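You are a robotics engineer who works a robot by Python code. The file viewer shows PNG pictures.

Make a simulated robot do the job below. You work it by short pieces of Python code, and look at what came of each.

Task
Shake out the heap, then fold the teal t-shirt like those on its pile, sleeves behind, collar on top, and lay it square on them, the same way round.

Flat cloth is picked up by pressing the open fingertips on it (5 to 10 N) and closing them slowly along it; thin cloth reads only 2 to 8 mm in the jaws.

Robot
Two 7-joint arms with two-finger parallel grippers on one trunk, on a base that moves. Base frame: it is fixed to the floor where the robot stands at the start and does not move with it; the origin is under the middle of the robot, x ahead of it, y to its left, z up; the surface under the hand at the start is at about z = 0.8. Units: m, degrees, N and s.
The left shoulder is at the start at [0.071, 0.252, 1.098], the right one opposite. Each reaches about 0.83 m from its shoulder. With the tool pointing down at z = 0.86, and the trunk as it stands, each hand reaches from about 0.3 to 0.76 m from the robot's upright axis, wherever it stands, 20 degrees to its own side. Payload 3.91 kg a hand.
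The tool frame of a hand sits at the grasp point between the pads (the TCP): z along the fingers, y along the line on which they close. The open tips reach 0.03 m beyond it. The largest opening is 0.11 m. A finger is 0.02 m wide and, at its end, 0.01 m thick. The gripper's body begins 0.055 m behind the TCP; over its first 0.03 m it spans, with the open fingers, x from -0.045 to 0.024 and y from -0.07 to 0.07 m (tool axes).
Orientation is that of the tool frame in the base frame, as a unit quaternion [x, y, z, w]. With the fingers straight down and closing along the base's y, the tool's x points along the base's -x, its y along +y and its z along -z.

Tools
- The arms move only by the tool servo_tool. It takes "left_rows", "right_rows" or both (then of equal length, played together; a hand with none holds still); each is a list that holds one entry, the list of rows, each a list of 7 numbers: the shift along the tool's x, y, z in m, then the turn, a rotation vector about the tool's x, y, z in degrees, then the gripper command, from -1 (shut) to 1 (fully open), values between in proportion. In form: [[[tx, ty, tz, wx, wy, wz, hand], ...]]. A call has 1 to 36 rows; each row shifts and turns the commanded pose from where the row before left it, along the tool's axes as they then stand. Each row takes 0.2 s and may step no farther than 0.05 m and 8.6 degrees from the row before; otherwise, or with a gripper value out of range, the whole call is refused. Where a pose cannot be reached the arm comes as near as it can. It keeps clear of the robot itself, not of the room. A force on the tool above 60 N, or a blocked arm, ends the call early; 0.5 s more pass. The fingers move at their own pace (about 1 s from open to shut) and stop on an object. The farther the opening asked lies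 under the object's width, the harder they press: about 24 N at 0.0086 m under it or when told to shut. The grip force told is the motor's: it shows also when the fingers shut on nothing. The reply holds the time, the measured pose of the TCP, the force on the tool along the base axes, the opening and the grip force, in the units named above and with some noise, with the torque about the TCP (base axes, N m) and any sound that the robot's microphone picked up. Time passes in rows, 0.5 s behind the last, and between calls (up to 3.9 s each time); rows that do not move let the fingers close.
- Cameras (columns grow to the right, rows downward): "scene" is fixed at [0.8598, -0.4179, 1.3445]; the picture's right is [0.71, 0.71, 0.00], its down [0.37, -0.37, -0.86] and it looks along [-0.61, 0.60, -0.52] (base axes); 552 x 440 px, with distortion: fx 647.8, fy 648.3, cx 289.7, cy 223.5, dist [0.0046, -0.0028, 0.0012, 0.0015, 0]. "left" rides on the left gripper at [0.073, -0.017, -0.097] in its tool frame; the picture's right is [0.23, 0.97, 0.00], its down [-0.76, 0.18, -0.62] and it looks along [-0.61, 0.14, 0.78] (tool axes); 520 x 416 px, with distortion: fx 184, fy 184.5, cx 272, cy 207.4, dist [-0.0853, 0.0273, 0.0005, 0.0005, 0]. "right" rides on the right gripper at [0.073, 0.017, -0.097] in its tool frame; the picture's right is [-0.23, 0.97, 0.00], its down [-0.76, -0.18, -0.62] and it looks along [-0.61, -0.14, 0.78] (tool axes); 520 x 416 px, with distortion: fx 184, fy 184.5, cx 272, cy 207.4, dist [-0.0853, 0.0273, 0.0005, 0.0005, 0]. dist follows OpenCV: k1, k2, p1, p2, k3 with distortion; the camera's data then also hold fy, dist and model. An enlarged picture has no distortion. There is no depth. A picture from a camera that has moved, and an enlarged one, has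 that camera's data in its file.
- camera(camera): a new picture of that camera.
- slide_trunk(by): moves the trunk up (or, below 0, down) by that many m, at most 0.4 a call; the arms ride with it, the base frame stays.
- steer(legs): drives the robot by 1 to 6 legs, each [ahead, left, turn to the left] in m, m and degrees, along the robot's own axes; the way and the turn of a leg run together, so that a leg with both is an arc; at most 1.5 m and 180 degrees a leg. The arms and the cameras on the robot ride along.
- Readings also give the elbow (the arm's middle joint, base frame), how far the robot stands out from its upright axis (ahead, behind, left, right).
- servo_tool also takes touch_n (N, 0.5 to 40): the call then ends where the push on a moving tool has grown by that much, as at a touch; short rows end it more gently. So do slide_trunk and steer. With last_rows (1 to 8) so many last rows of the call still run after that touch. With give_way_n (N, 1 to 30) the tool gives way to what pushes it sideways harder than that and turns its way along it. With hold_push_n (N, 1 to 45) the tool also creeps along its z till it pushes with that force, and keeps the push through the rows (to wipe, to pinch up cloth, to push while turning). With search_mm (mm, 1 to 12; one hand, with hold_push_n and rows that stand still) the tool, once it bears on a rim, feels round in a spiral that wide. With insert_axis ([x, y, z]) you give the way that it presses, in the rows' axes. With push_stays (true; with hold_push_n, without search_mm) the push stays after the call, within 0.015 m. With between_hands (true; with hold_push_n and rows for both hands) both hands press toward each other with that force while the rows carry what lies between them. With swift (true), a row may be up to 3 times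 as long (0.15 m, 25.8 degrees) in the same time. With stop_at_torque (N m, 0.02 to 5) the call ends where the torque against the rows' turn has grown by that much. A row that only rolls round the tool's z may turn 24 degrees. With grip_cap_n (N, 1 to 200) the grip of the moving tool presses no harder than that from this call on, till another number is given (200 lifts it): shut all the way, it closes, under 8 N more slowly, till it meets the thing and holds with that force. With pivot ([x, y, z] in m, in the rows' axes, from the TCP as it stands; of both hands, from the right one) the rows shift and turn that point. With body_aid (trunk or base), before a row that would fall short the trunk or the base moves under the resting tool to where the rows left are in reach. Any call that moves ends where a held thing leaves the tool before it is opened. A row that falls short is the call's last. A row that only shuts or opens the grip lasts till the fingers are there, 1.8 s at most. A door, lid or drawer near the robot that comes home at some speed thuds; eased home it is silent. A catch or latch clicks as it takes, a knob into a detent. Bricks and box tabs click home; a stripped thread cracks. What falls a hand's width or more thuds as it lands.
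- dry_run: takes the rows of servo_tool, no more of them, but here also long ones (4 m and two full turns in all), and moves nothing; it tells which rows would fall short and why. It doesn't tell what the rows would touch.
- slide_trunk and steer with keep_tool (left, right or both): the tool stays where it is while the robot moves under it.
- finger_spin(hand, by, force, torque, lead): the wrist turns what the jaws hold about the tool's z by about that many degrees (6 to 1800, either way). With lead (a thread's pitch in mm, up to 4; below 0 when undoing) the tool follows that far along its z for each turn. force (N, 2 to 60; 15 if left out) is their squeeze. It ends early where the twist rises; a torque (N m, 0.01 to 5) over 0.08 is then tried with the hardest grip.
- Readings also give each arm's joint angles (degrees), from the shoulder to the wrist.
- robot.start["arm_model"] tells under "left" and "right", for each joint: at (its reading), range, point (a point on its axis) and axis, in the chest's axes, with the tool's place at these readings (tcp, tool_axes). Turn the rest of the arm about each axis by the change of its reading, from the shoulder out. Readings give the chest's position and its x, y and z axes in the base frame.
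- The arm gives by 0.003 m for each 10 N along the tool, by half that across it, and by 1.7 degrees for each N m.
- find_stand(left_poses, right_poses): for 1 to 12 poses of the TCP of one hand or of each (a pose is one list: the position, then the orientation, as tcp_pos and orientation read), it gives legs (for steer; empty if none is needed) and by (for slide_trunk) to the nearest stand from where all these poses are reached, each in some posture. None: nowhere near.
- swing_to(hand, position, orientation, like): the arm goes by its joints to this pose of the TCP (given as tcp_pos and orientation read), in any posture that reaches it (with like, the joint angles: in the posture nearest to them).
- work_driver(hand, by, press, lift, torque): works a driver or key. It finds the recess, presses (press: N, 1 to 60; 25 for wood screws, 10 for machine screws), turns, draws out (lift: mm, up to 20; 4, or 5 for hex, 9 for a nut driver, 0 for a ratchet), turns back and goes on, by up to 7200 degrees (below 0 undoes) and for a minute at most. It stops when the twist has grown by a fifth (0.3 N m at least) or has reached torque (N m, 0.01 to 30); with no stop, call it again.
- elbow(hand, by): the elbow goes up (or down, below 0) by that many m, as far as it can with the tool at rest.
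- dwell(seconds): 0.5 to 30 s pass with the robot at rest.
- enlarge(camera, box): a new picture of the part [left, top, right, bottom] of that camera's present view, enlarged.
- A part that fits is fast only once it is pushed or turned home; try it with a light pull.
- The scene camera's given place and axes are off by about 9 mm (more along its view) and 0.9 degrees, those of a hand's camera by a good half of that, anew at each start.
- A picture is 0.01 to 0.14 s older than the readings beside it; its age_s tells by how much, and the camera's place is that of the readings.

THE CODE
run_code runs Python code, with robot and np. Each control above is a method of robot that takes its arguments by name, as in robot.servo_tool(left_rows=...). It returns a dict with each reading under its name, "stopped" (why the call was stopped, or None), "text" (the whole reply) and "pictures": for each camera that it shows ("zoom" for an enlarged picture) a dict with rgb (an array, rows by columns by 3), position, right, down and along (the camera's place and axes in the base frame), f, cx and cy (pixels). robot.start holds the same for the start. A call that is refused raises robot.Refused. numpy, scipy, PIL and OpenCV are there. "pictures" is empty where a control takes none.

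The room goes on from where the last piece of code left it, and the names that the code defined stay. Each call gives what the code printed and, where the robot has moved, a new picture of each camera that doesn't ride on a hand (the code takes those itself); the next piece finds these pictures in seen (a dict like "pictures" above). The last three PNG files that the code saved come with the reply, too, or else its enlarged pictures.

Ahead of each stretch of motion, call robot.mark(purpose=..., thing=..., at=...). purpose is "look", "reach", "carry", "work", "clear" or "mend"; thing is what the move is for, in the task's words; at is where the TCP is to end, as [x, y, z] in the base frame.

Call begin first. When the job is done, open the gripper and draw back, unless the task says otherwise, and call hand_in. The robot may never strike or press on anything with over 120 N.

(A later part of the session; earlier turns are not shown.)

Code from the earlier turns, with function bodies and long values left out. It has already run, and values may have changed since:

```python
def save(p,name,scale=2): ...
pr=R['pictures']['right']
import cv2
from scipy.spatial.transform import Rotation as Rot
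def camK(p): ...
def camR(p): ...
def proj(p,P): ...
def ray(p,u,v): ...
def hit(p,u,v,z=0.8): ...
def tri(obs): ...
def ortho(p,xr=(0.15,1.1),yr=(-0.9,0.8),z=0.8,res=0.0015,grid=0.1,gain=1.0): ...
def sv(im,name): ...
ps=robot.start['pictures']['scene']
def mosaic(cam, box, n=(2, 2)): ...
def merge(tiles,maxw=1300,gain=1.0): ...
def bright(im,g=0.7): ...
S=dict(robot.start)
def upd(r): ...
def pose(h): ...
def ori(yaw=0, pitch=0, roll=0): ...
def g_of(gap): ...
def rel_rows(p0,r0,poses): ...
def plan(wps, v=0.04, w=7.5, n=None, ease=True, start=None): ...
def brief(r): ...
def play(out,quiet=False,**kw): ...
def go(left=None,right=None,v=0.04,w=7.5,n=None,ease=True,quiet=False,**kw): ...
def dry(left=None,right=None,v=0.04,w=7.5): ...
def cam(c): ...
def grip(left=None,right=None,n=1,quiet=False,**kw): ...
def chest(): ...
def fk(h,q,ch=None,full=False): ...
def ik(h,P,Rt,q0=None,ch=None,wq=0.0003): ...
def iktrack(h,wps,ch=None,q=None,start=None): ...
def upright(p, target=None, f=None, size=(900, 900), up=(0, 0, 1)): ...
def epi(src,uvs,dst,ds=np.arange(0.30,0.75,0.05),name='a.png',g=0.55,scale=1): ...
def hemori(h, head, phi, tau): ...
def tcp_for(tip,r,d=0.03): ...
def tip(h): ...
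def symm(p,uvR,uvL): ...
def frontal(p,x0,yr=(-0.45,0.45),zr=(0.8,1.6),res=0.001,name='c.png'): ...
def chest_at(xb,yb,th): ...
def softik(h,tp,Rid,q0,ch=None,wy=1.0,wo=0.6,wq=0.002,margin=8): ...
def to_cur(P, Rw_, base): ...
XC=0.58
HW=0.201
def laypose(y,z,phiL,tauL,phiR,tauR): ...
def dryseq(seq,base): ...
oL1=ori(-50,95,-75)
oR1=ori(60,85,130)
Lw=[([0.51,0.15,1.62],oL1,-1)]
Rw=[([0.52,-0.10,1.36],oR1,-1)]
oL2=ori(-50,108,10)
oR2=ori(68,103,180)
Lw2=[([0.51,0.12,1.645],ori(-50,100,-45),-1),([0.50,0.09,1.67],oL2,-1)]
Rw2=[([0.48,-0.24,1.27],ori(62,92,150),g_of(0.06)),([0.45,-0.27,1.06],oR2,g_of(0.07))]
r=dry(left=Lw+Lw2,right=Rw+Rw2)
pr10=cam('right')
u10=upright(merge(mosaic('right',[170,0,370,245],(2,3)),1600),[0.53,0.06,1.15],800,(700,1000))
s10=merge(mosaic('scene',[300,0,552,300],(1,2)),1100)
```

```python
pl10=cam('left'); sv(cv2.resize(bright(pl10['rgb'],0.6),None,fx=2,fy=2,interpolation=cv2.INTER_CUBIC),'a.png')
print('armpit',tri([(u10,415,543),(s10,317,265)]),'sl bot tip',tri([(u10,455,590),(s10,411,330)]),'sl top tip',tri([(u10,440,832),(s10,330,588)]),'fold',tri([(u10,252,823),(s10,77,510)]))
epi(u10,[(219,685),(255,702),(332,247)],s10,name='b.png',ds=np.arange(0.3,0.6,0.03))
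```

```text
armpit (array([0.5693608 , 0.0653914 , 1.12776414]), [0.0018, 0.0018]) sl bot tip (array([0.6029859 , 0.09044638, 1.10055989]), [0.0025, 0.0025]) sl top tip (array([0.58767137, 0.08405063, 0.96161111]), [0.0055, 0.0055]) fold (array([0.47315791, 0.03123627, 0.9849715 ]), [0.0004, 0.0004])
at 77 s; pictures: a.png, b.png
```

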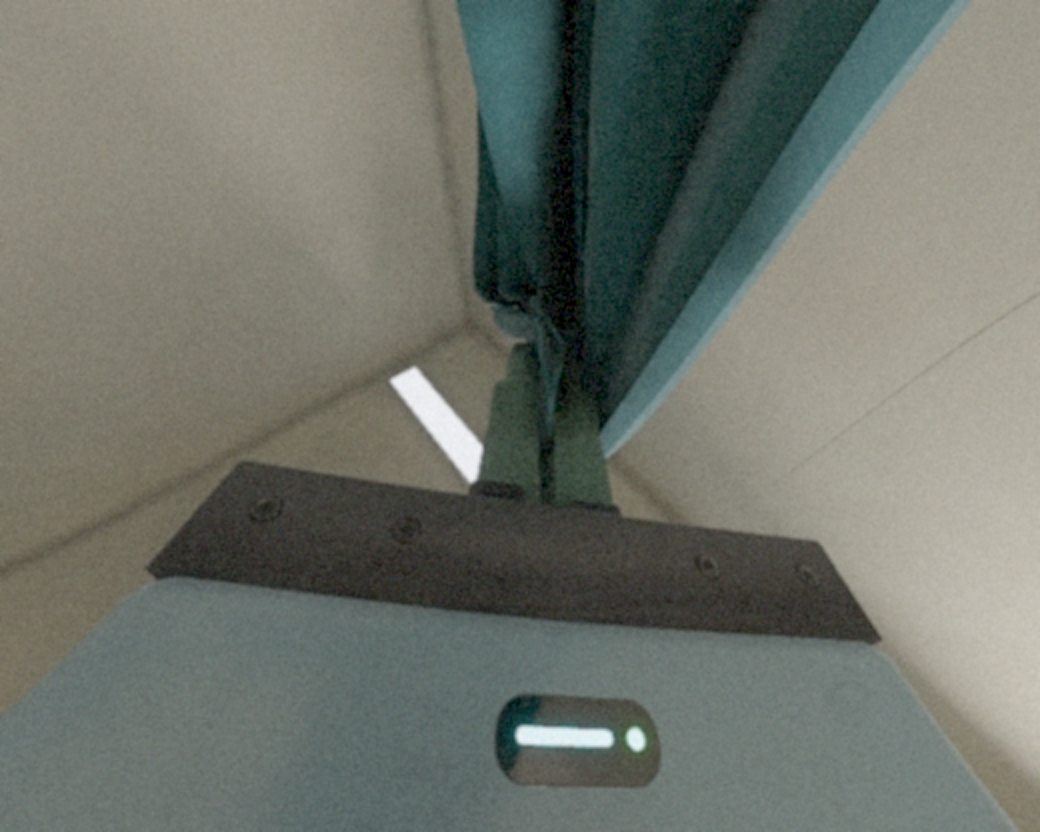

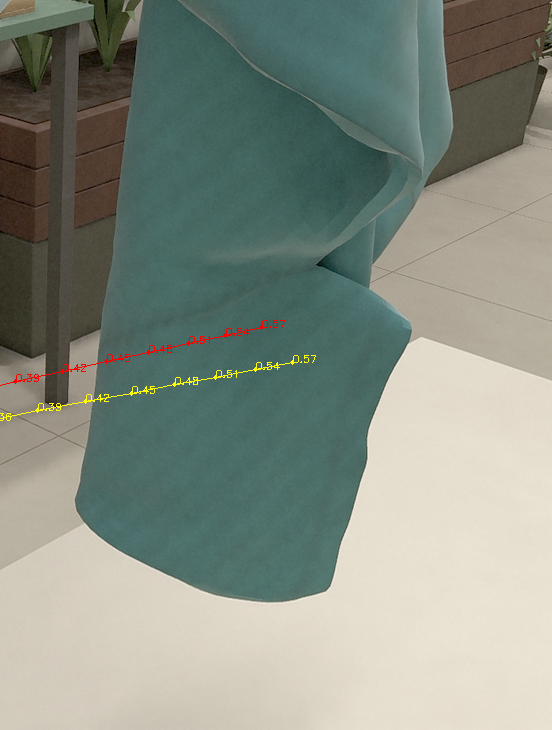

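```python
oL3=ori(-45,95,95)
Lw=[([0.50,0.08,1.635],oL3,-1)]
r=dry(left=Lw)
if 'every row' in r['text']:
    robot.mark(purpose='work',thing='teal t-shirt: turn its shoulder toward the right hand',at=Lw[-1][0])
    go(left=Lw)
```

```text
14 rows: every row is in reach
t 79.8 stopped: None
  left [0.4998 0.0804 1.6348] z [ 0.71 -0.7   0.09] y [-0.12  0.    0.99] F [1.6, 0.8, -0.7] gap 0.0029 gf 24.3 q [164.1, 16.4, -49.9, 53.7, 85.7, -60.2, -82.9]
  right [ 0.4495 -0.2685  1.0596] z [0.37 0.9  0.22] y [ 0.93 -0.38  0.  ] F [0.3, -0.4, 0.6] gap 0.0706 gf 0.1 q [29.1, 62.8, 3.1, 120.5, -20.7, 40.1, -81.7]
   ["left joints allow a turn about the tool's z of: [80.0, -260.0]"]
at 80 s; pictures: scene
```

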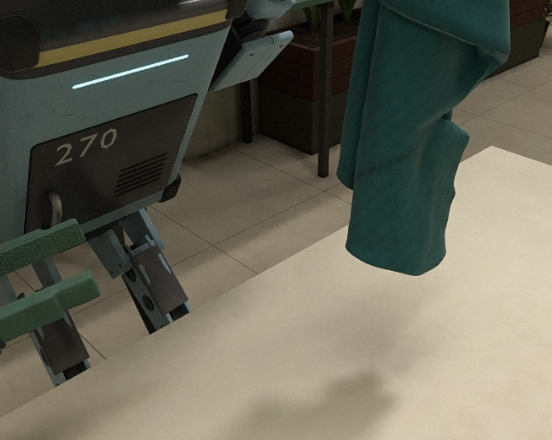

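```python
pl10=cam('left'); sv(cv2.resize(bright(pl10['rgb'],0.6),None,fx=2,fy=2,interpolation=cv2.INTER_CUBIC),'c.png')
u10=upright(merge(mosaic('right',[170,0,370,245],(2,3)),1600),[0.53,0.06,1.10],800,(700,1000))
s10=merge(mosaic('scene',[300,0,552,340],(1,2)),1100)
sv(bright(u10['rgb'],0.5),'a.png'); sv(bright(s10['rgb'],0.55),'b.png')
```

```text
at 81 s; pictures: c.png, a.png, b.png
```

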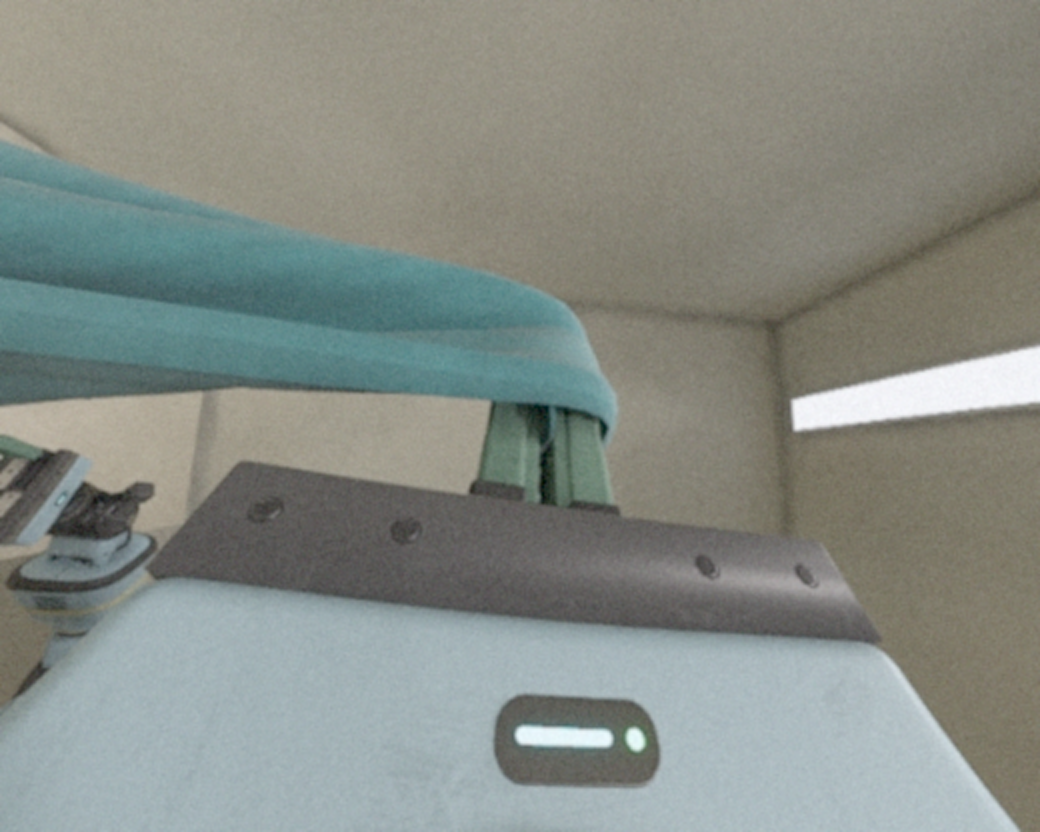

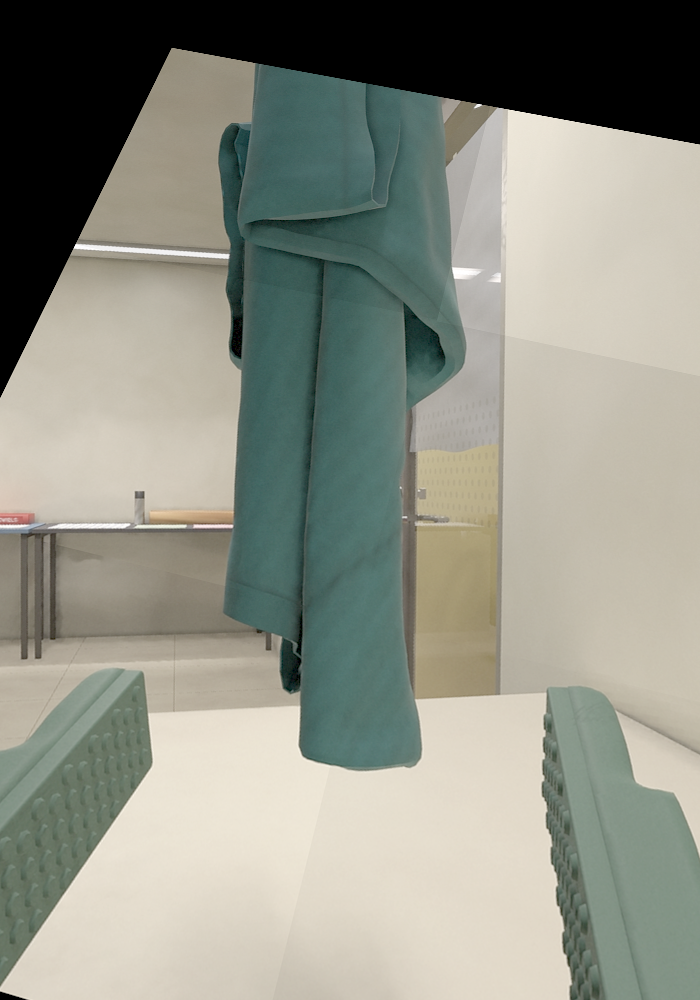

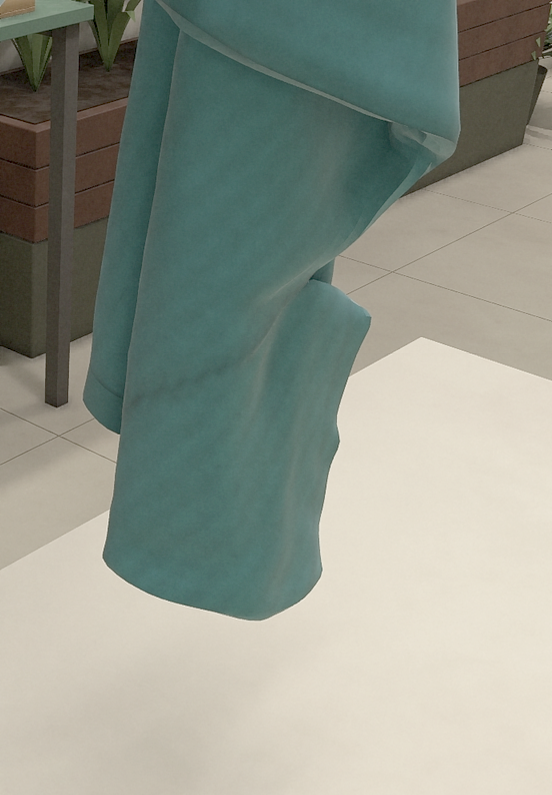

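```python
robot.mark(purpose='mend',thing='teal t-shirt: let the wrap slide off the fingers',at=[0.48,0.10,1.58])
r=upd(robot.slide_trunk(by=0.15)); brief(r); print(S['chest position'],S['chest axes'],S['trunk travel left (down, up)'])
for P,o in (([0.47,0.10,1.58],ori(-45,30,95)),([0.45,0.12,1.57],ori(-50,35,95)),([0.45,0.12,1.57],ori(-35,42,95))):
    dry(left=[(P,o,-1)]); iktrack('left',[(P,o,-1)])
```

```text
t 83.3 stopped: None
  left [0.5046 0.0812 1.782 ] z [ 0.7  -0.7   0.09] y [-0.12  0.    0.99] F [1.6, 1.5, -0.2] gap 0.0029 gf 23.7 q [135.4, 4.2, -24.9, 37.6, 67.0, -64.5, -99.4]
  right [ 0.4516 -0.2687  1.2074] z [0.37 0.9  0.23] y [ 0.93 -0.38 -0.  ] F [0.2, -0.6, 0.8] gap 0.0706 gf 0.0 q [24.4, 48.4, -4.2, 106.7, -39.7, 49.5, -68.9]
[-0.0137, 0.0001, 1.261] [[0.9915, -0.0001, -0.1299], [0.0, 1.0, -0.0001], [0.1299, 0.0001, 0.9915]] [-0.512, 0.002]
11 rows: every row is in reach
0 [0.5  0.08 1.77] [136.   5. -25.  38.  67. -68. -99.] 0.0 0.0
4 [0.49 0.09 1.69] [137.   5. -30.  36.  70. -93. -98.] 0.0 0.0
8 [0.47 0.1  1.6 ] [ 138.    3.  -40.   31.   75. -113. -100.] 0.0 0.0
10 [0.47 0.1  1.58] [ 141.    5.  -61.   31.   95. -113. -100.] 0.0 0.0
10 rows: every row is in reach
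0 [0.5  0.08 1.77] [135.   5. -25.  39.  68. -68. -99.] 0.0 0.0
4 [0.48 0.1  1.67] [133.   9. -30.  47.  73. -96. -96.] 0.0 0.0
8 [0.45 0.12 1.58] [ 132.   14.  -46.   52.   89. -113.  -93.] 0.0 0.0
9 [0.45 0.12 1.57] [ 133.   15.  -50.   53.   93. -113.  -93.] 0.0 0.0
9 rows: every row is in reach
0 [0.5  0.08 1.77] [134.   5. -26.  41.  67. -69. -97.] 0.0 0.0
4 [0.47 0.1  1.66] [129.  12. -32.  58.  70. -97. -84.] 0.0 0.0
8 [0.45 0.12 1.57] [ 127.   16.  -41.   66.   79. -113.  -76.] 0.0 0.0
at 85 s; pictures: scene
```

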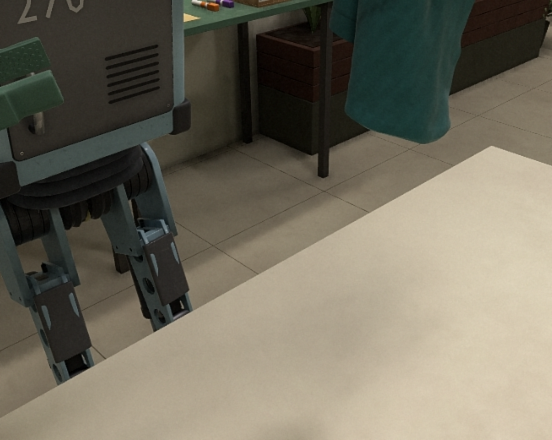

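```python
go(left=[([0.47,0.10,1.585],ori(-45,30,95),-1)])
upd(robot.dwell(seconds=1.0))
pl10=cam('left'); sv(cv2.resize(bright(pl10['rgb'],0.6),None,fx=2,fy=2,interpolation=cv2.INTER_CUBIC),'c.png')
save(cam('right'),'a.png')
```

```text
t 90.4 stopped: None
  left [0.4655 0.0998 1.5875] z [ 0.36 -0.35 -0.86] y [ 0.54 -0.67  0.5 ] F [0.4, 0.1, -1.6] gap 0.0029 gf 24.0 q [141.2, 2.9, -54.9, 27.1, 87.4, -115.0, -102.0]
  right [ 0.4491 -0.2686  1.2096] z [0.37 0.9  0.23] y [ 0.93 -0.38 -0.  ] F [0.2, -0.6, 0.5] gap 0.0706 gf 0.1 q [24.4, 48.6, -4.2, 106.8, -39.7, 49.4, -68.7]
   ["left joints allow a turn about the tool's z of: [70.0, -270.0]"]
at 93 s; pictures: scene, c.png, a.png
```

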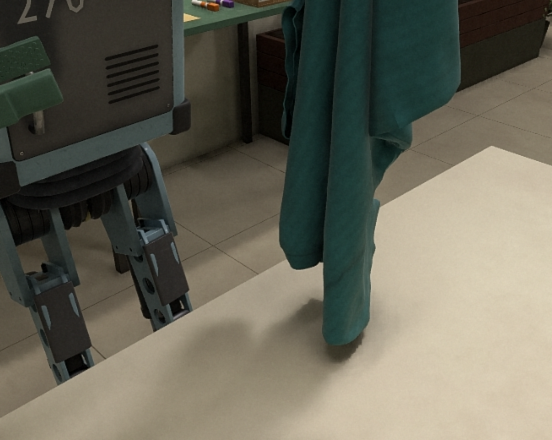

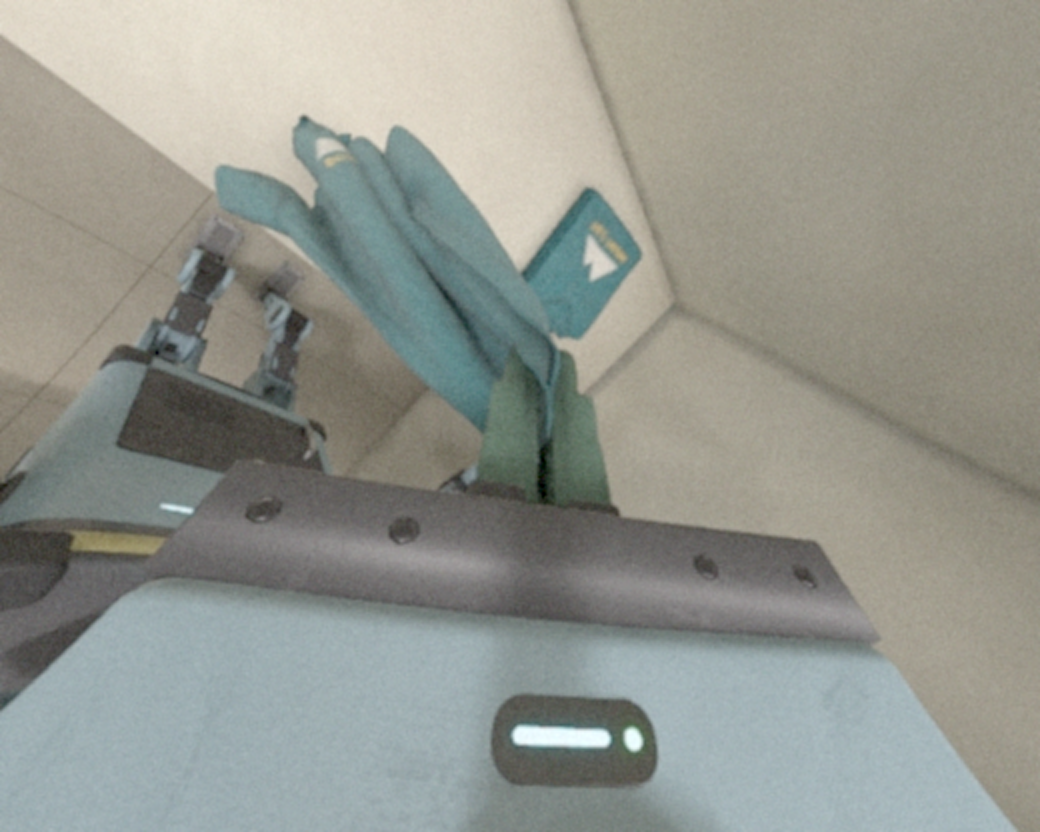

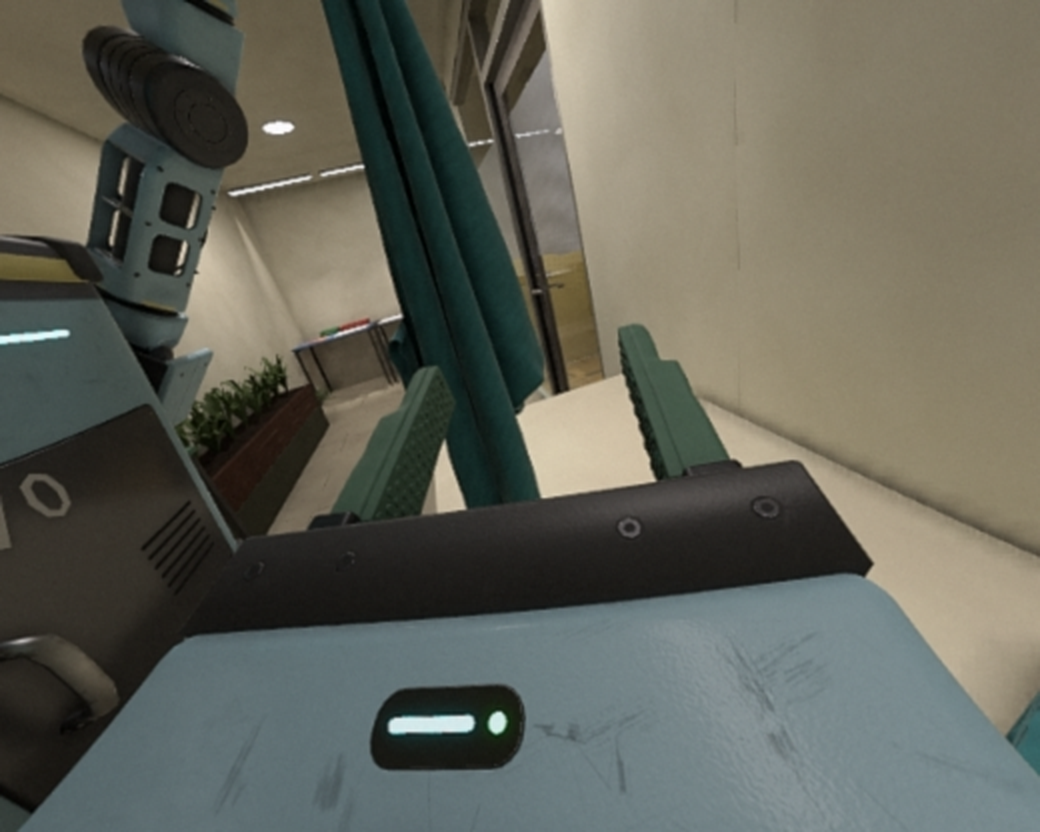

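```python
mp3=merge(mosaic('left',[250,85,335,180],(2,2))); sv(bright(mp3['rgb'],0.8),'a.png')
s10=merge(mosaic('scene',[250,0,480,360],(1,2)),1100); sv(bright(s10['rgb'],0.55),'b.png')
zz=merge(mosaic('left',[30,45,290,230],(2,2))); sv(zz['rgb'],'c.png')
```

```text
at 97 s; pictures: a.png, b.png, c.png
```

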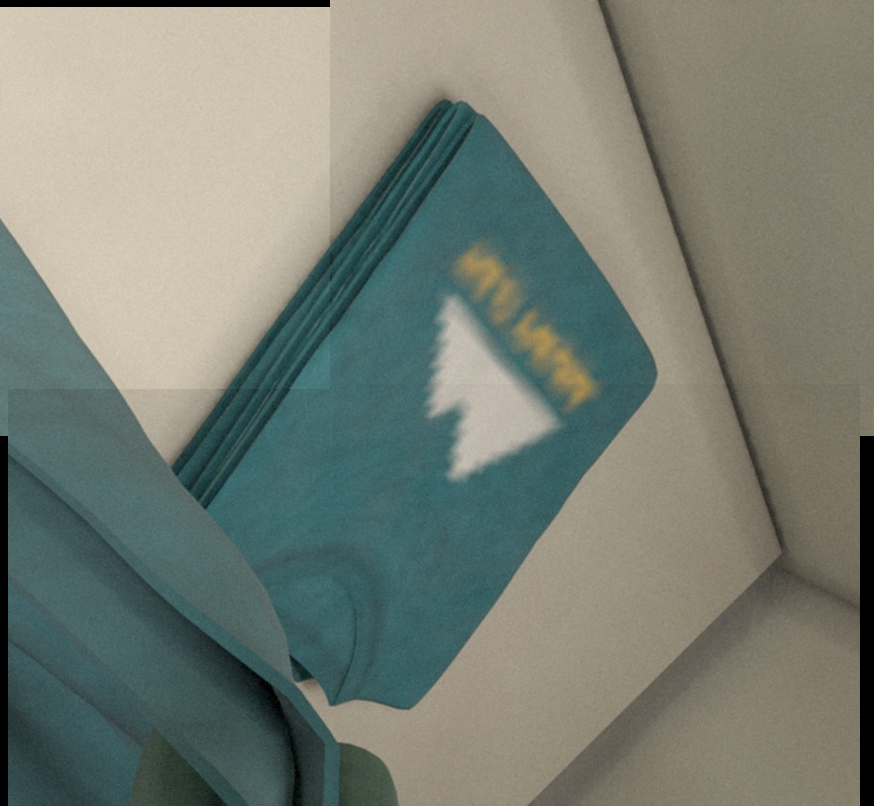

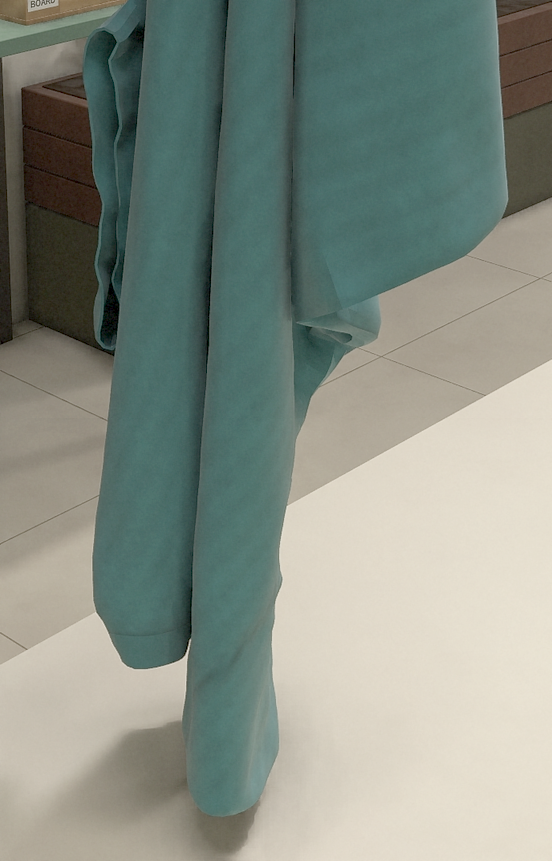

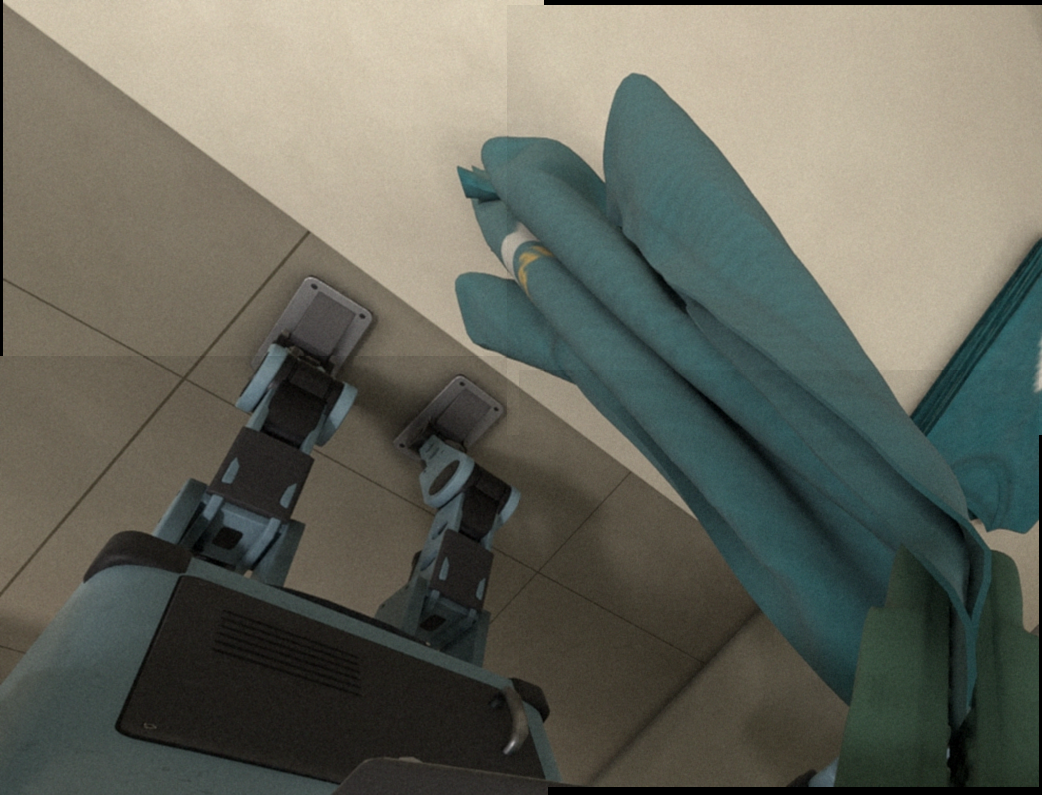

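```python
Lw=[([0.48,0.13,1.63],ori(-12,52,92),-1),([0.50,0.13,1.74],ori(12,85,90),-1)]
Rw=[([0.46,-0.24,1.14],ori(70,108,180),g_of(0.06)),([0.46,-0.20,1.08],ori(75,113,180),g_of(0.06))]
r=dry(left=Lw,right=Rw); iktrack('left',Lw); iktrack('right',Rw)
if 'every row' in r['text']:
    robot.mark(purpose='reach',thing='teal t-shirt: shoulder',at=Rw[-1][0])
    go(left=Lw,right=Rw,v=0.03,w=5)
    print(S['right_elbow'])
```

```text
13 rows: every row is in reach
0 [0.47 0.1  1.59] [ 140.    6.  -56.   34.   89. -113.  -96.] 0.0 0.0
4 [0.48 0.13 1.62] [ 139.   14.  -58.   53.   79. -104.  -70.] 0.0 0.0
8 [0.49 0.13 1.67] [143.  14. -65.  59.  62. -94. -54.] 0.0 0.0
12 [0.5  0.13 1.74] [148.   7. -72.  48.  47. -85. -47.] 0.0 0.0
0 [ 0.45 -0.26  1.19] [ 24.  46.  -5. 105. -40.  51. -71.] 0.0 0.0
4 [ 0.46 -0.21  1.09] [ 22.  30. -10.  91. -39.  62. -89.] 0.0 0.0
5 [ 0.46 -0.2   1.08] [ 22.  28. -11.  90. -39.  64. -91.] 0.0 0.0
t 100.6 stopped: None
  left [0.5004 0.1302 1.741 ] z [ 0.97  0.21 -0.09] y [0.09 0.02 1.  ] F [1.1, -0.1, -0.9] gap 0.0029 gf 23.7 q [147.9, 5.8, -70.0, 47.0, 45.3, -85.5, -48.6]
  right [ 0.4602 -0.1999  1.0803] z [0.24 0.89 0.39] y [ 0.97 -0.26  0.  ] F [0.2, -0.3, 0.3] gap 0.0599 gf 0.0 q [22.5, 28.2, -10.6, 89.9, -39.0, 63.9, -90.1]
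   ["left joints allow a turn about the tool's z of: [130.0, -240.0]", "right joints allow a turn about the tool's z of: [310.0, -100.0]"]
[0.11, -0.4051, 0.9799]
at 101 s; pictures: scene
```

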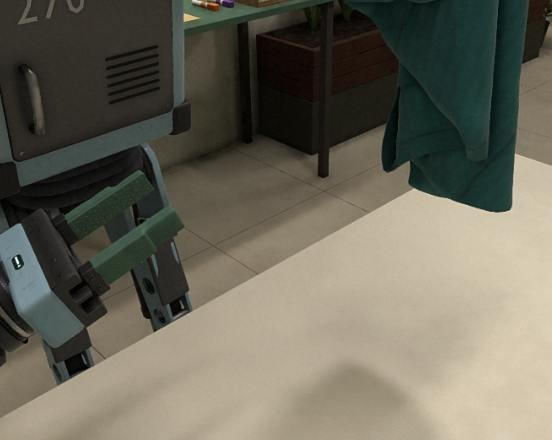

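```python
pr10=cam('right'); save(pr10,'c.png')
u10=upright(merge(mosaic('right',[170,0,370,245],(2,3)),1600),[0.53,0.10,1.18],800,(700,1000))
s10=merge(mosaic('scene',[280,0,552,240],(2,2)),1000)
sv(bright(u10['rgb'],0.5),'a.png'); sv(bright(s10['rgb'],0.55),'b.png')
```

```text
at 101 s; pictures: c.png, a.png, b.png
```

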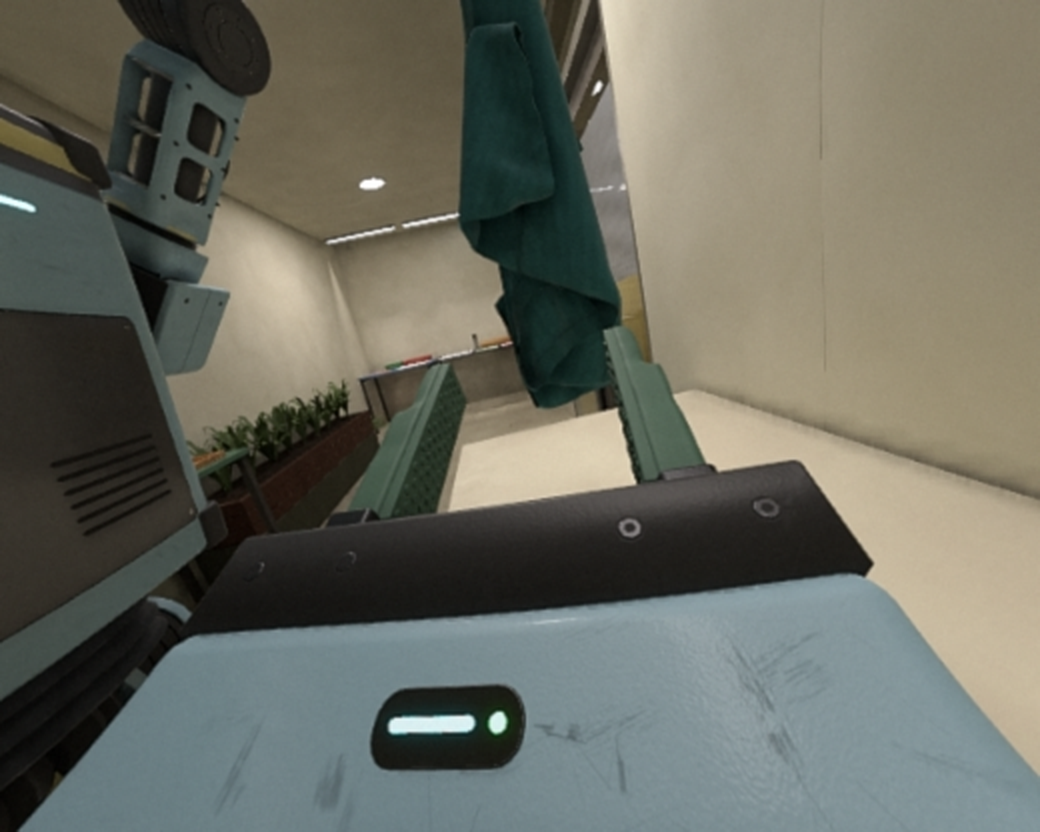

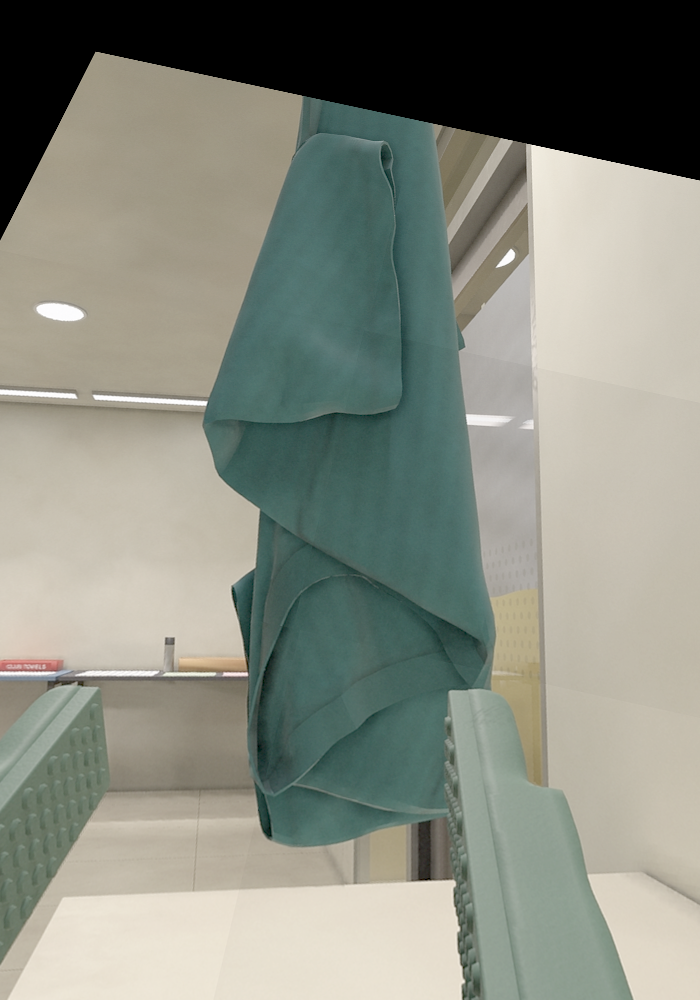

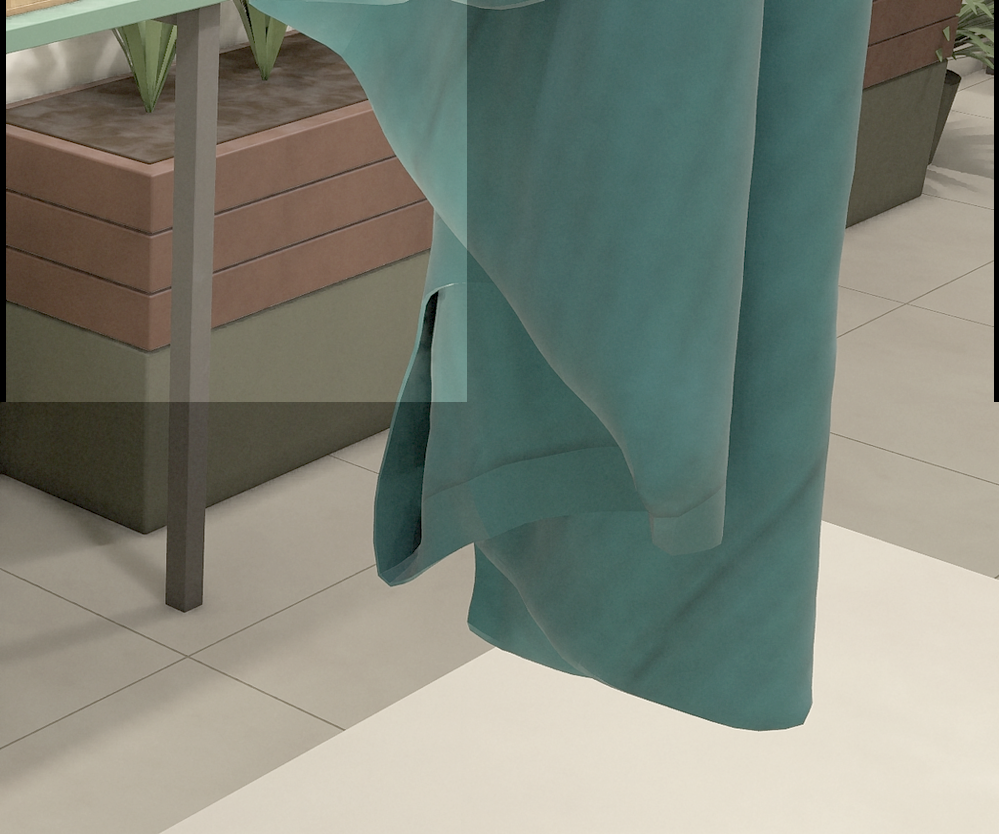

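```python
u10=upright(merge(mosaic('right',[210,0,330,215],(1,3)),1600),[0.53,0.10,1.18],800,(700,1000))
s10=merge(mosaic('scene',[280,0,552,240],(2,2)),1000)
epi(u10,[(398,410),(205,425),(218,472),(300,530),(270,795),(485,690),(330,415)],s10,name='a.png',ds=np.arange(0.3,0.52,0.02))
sv(bright(u10['rgb'],0.5),'b.png')
```

```text
at 101 s; pictures: a.png, b.png
```

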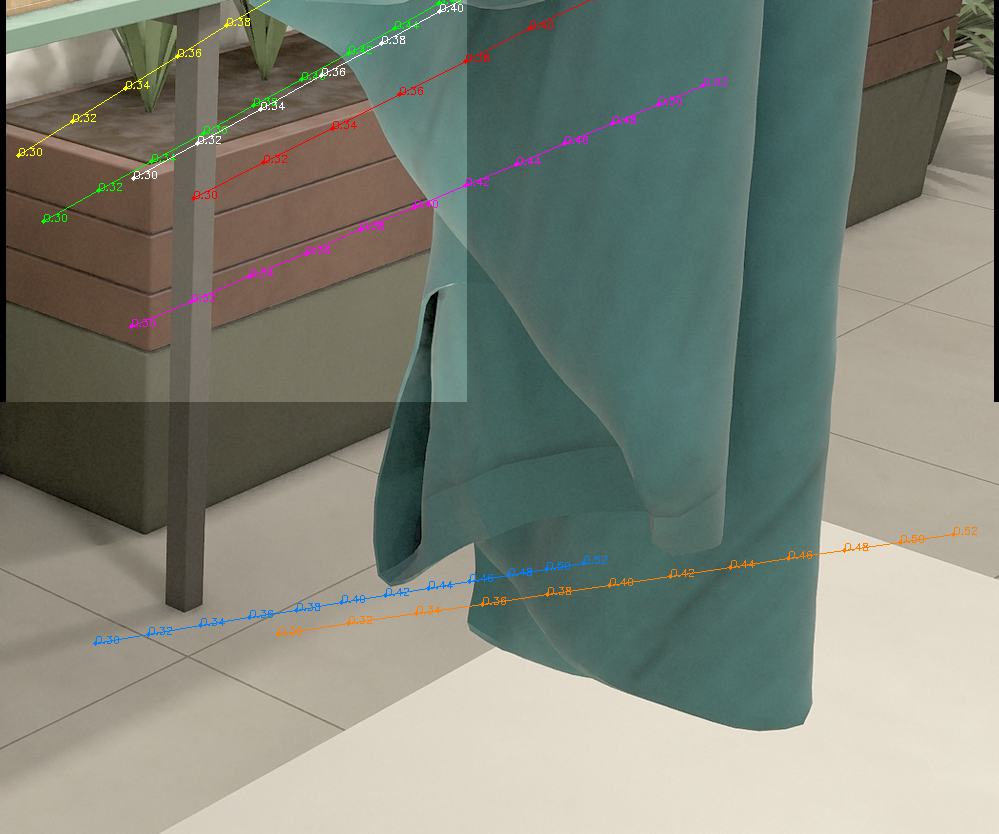

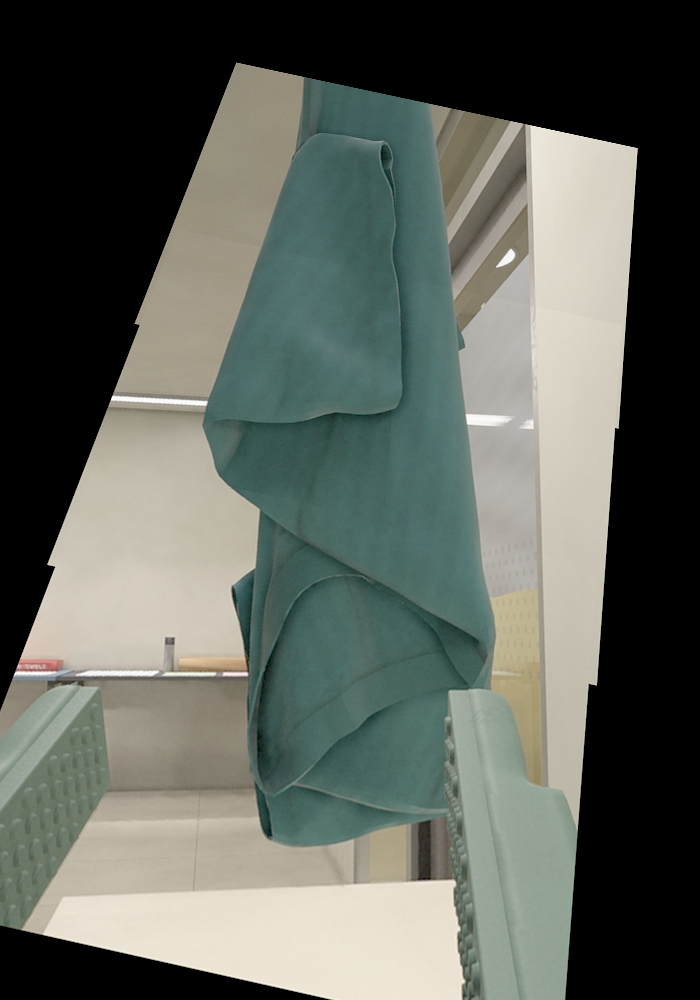

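```python
Pt=u10['position']+0.395*ray(u10,398,410); Pf=u10['position']+0.40*ray(u10,205,425); Pe=u10['position']+0.392*ray(u10,345,413)
print(Pt,Pf,Pe,u10['position']+0.41*ray(u10,300,530))
hd=np.degrees(np.arctan2(*(Pt-Pf)[[1,0]]))+90; print(hd)
oS=ori(hd,138,270); zS=oS.apply([0,0,1])
pre=Pe-0.075*zS
Rw=[(pre,oS,g_of(0.045))]
r=dry(right=Rw+[(Pe,oS,0)]); iktrack('right',Rw+[(Pe,oS,0)])
if 'every row' in r['text']:
    robot.mark(purpose='reach',thing='teal t-shirt: sleeve corner',at=list(Pe))
    go(right=Rw)
    pr11=cam('right')
    m11=upright(merge(mosaic('right',[170,60,370,250],(2,2))),Pe,700,(900,900))
    im=bright(m11['rgb'],0.55).copy()
    for P in (Pt,Pf,Pe):
        cv2.circle(im,tuple(proj(m11,P)[0].astype(int)),3,(255,0,0),-1)
    sv(im,'a.png')
```

```text
[0.54373437 0.04856085 1.21684295] [0.45125665 0.06826903 1.20961702] [0.51793087 0.05182972 1.21481915] [0.50077675 0.08409568 1.16097176]
77.96951223725057
16 rows: every row is in reach
0 [ 0.46 -0.2   1.08] [ 23.  28. -12.  89. -38.  64. -88.] 0.0 0.0
4 [ 0.47 -0.15  1.09] [ 30.  24. -20.  83. -30.  66. -68.] 0.0 0.0
8 [ 0.49 -0.08  1.12] [ 36.  16. -28.  78. -22.  63. -48.] 0.0 0.0
12 [ 0.51 -0.    1.16] [ 41.   6. -34.  74. -14.  56. -29.] 0.0 0.0
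15 [0.52 0.05 1.21] [ 47.   1. -36.  73. -15.  48. -28.] 0.0 0.0
t 104.8 stopped: None
  left [0.5004 0.1298 1.7406] z [ 0.97  0.21 -0.1 ] y [0.09 0.02 1.  ] F [1.1, 0.0, -1.1] gap 0.0029 gf 23.6 q [147.8, 5.8, -70.0, 47.1, 45.4, -85.5, -48.6]
  right [0.5069 0.0025 1.1602] z [0.14 0.65 0.75] y [ 0.15  0.73 -0.67] F [-0.3, -0.1, 0.1] gap 0.047 gf 0.1 q [41.3, 5.7, -33.9, 73.5, -14.1, 55.5, -28.2]
   ["right joints allow a turn about the tool's z of: [240.0, -140.0]"]
at 105 s; pictures: scene, a.png
```

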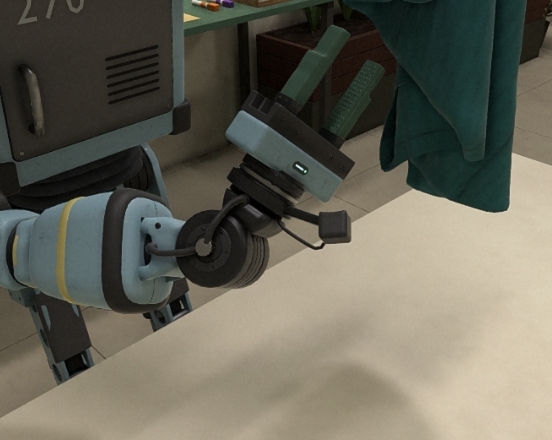

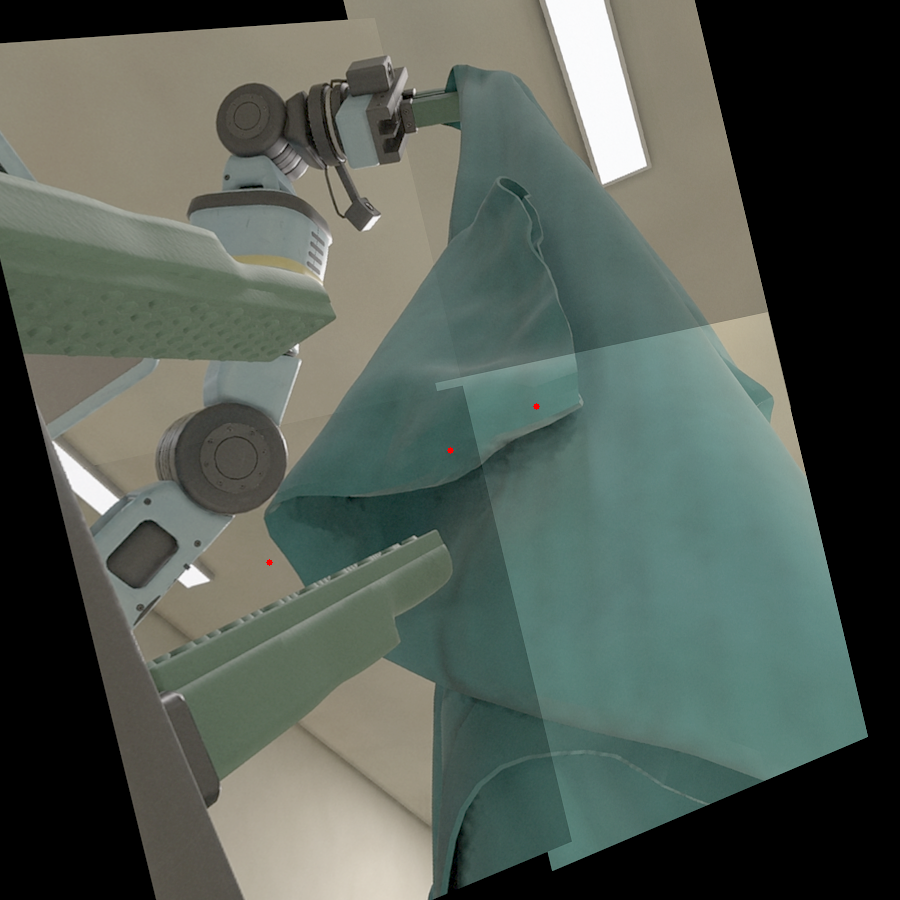

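```python
m11=upright(merge(mosaic('right',[170,60,370,250],(2,2))),Pe,700,(900,900))
F={}
for nm,a_,b_ in(('toptip',(398,408),(582,403)),('fold',(204,425),(266,513)),('bottomtip',(386,143),(503,179)),('armpit',(296,152),(450,240)),('seam',(300,530),(445,688)),('kink',(332,413),(500,446))):
    F[nm],e=tri([(u10,*a_),(m11,*b_)]); print(nm,np.round(F[nm],3),e,np.round(np.linalg.norm(F[nm]-tip('left')),3))
sv(bright(m11['rgb'],0.55),'b.png')
epi(u10,[(398,408),(370,413),(332,413),(290,422),(250,421),(400,565)],m11,name='a.png',ds=np.arange(0.37,0.46,0.01))
```

```text
toptip [0.551 0.06  1.223] [0.004, 0.004] 0.521
fold [0.455 0.054 1.21 ] [0.0059, 0.0059] 0.539
bottomtip [0.541 0.047 1.359] [0.0031, 0.0031] 0.389
armpit [0.504 0.068 1.366] [0.0097, 0.0097] 0.379
seam [0.502 0.083 1.163] [0.0023, 0.0023] 0.578
kink [0.521 0.068 1.223] [0.0076, 0.0076] 0.519
at 105 s; pictures: b.png, a.png
```

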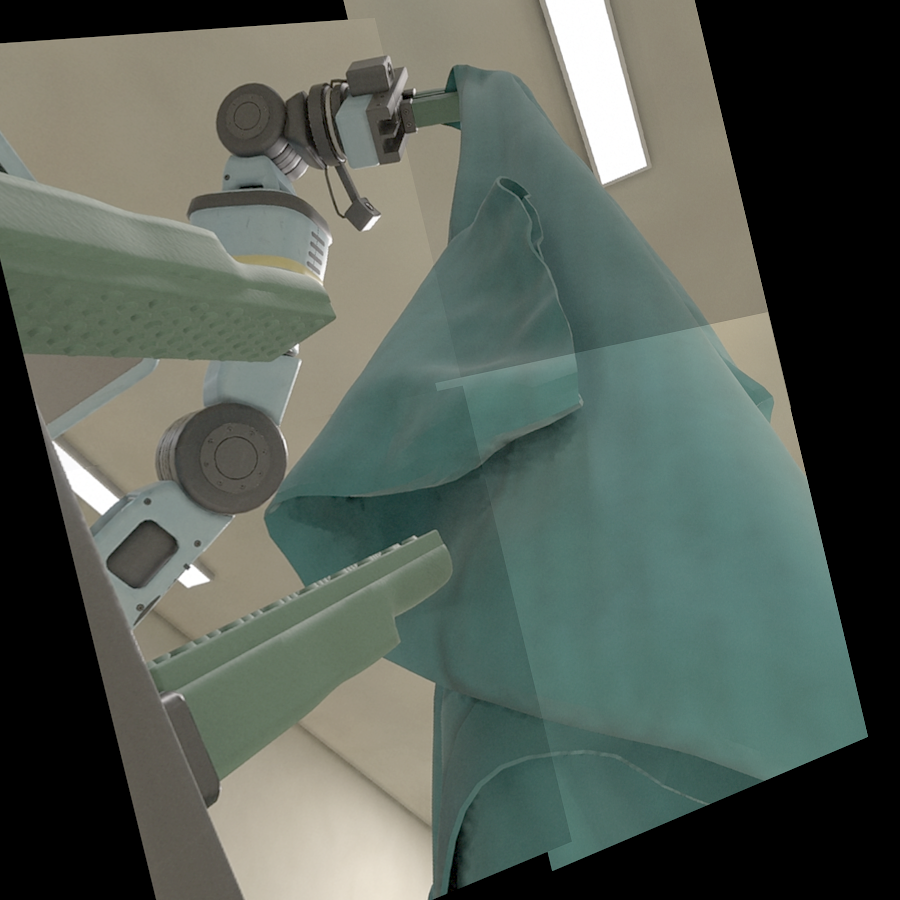

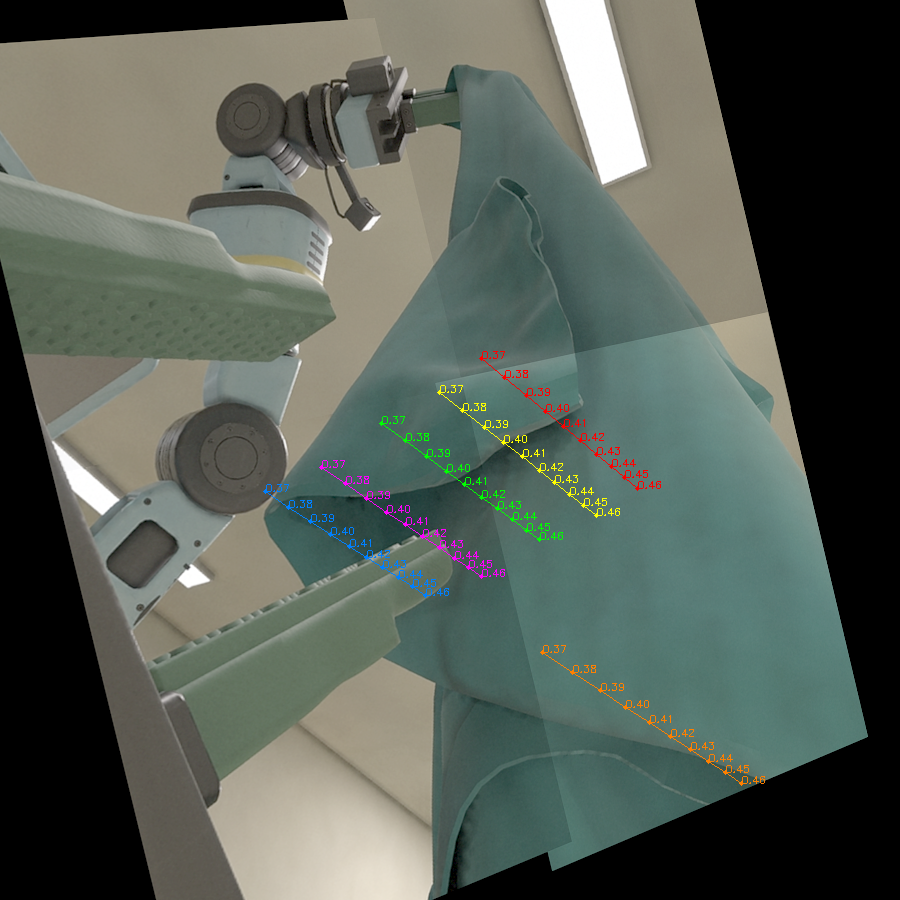

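```python
def tips_overlay(h,p,name):
    P,R_=pose(h); g=S[h+'_finger_gap']/2; im=bright(p['rgb'],0.55).copy()
    for sy in(-1,1):
        pts=[P+R_.apply([x,sy*(g+t),z]) for x,t,z in((0.01,0,-0.03),(0.01,0,0.03),(-0.01,0,0.03),(-0.01,0,-0.03))]
        q=proj(p,pts).astype(int); cv2.polylines(im,[q.reshape(-1,1,2)],False,(255,0,0),1)
        q=proj(p,[P+R_.apply([0.01,sy*g,0.03]),P+R_.apply([0.01,sy*(g+0.01),0.03])]).astype(int); cv2.polylines(im,[q.reshape(-1,1,2)],False,(255,255,0),1)
    sv(im,name)
mt=merge(mosaic('right',[190,140,350,250],(2,2))); tips_overlay('right',mt,'a.png')
```

```text
at 105 s; pictures: a.png
```

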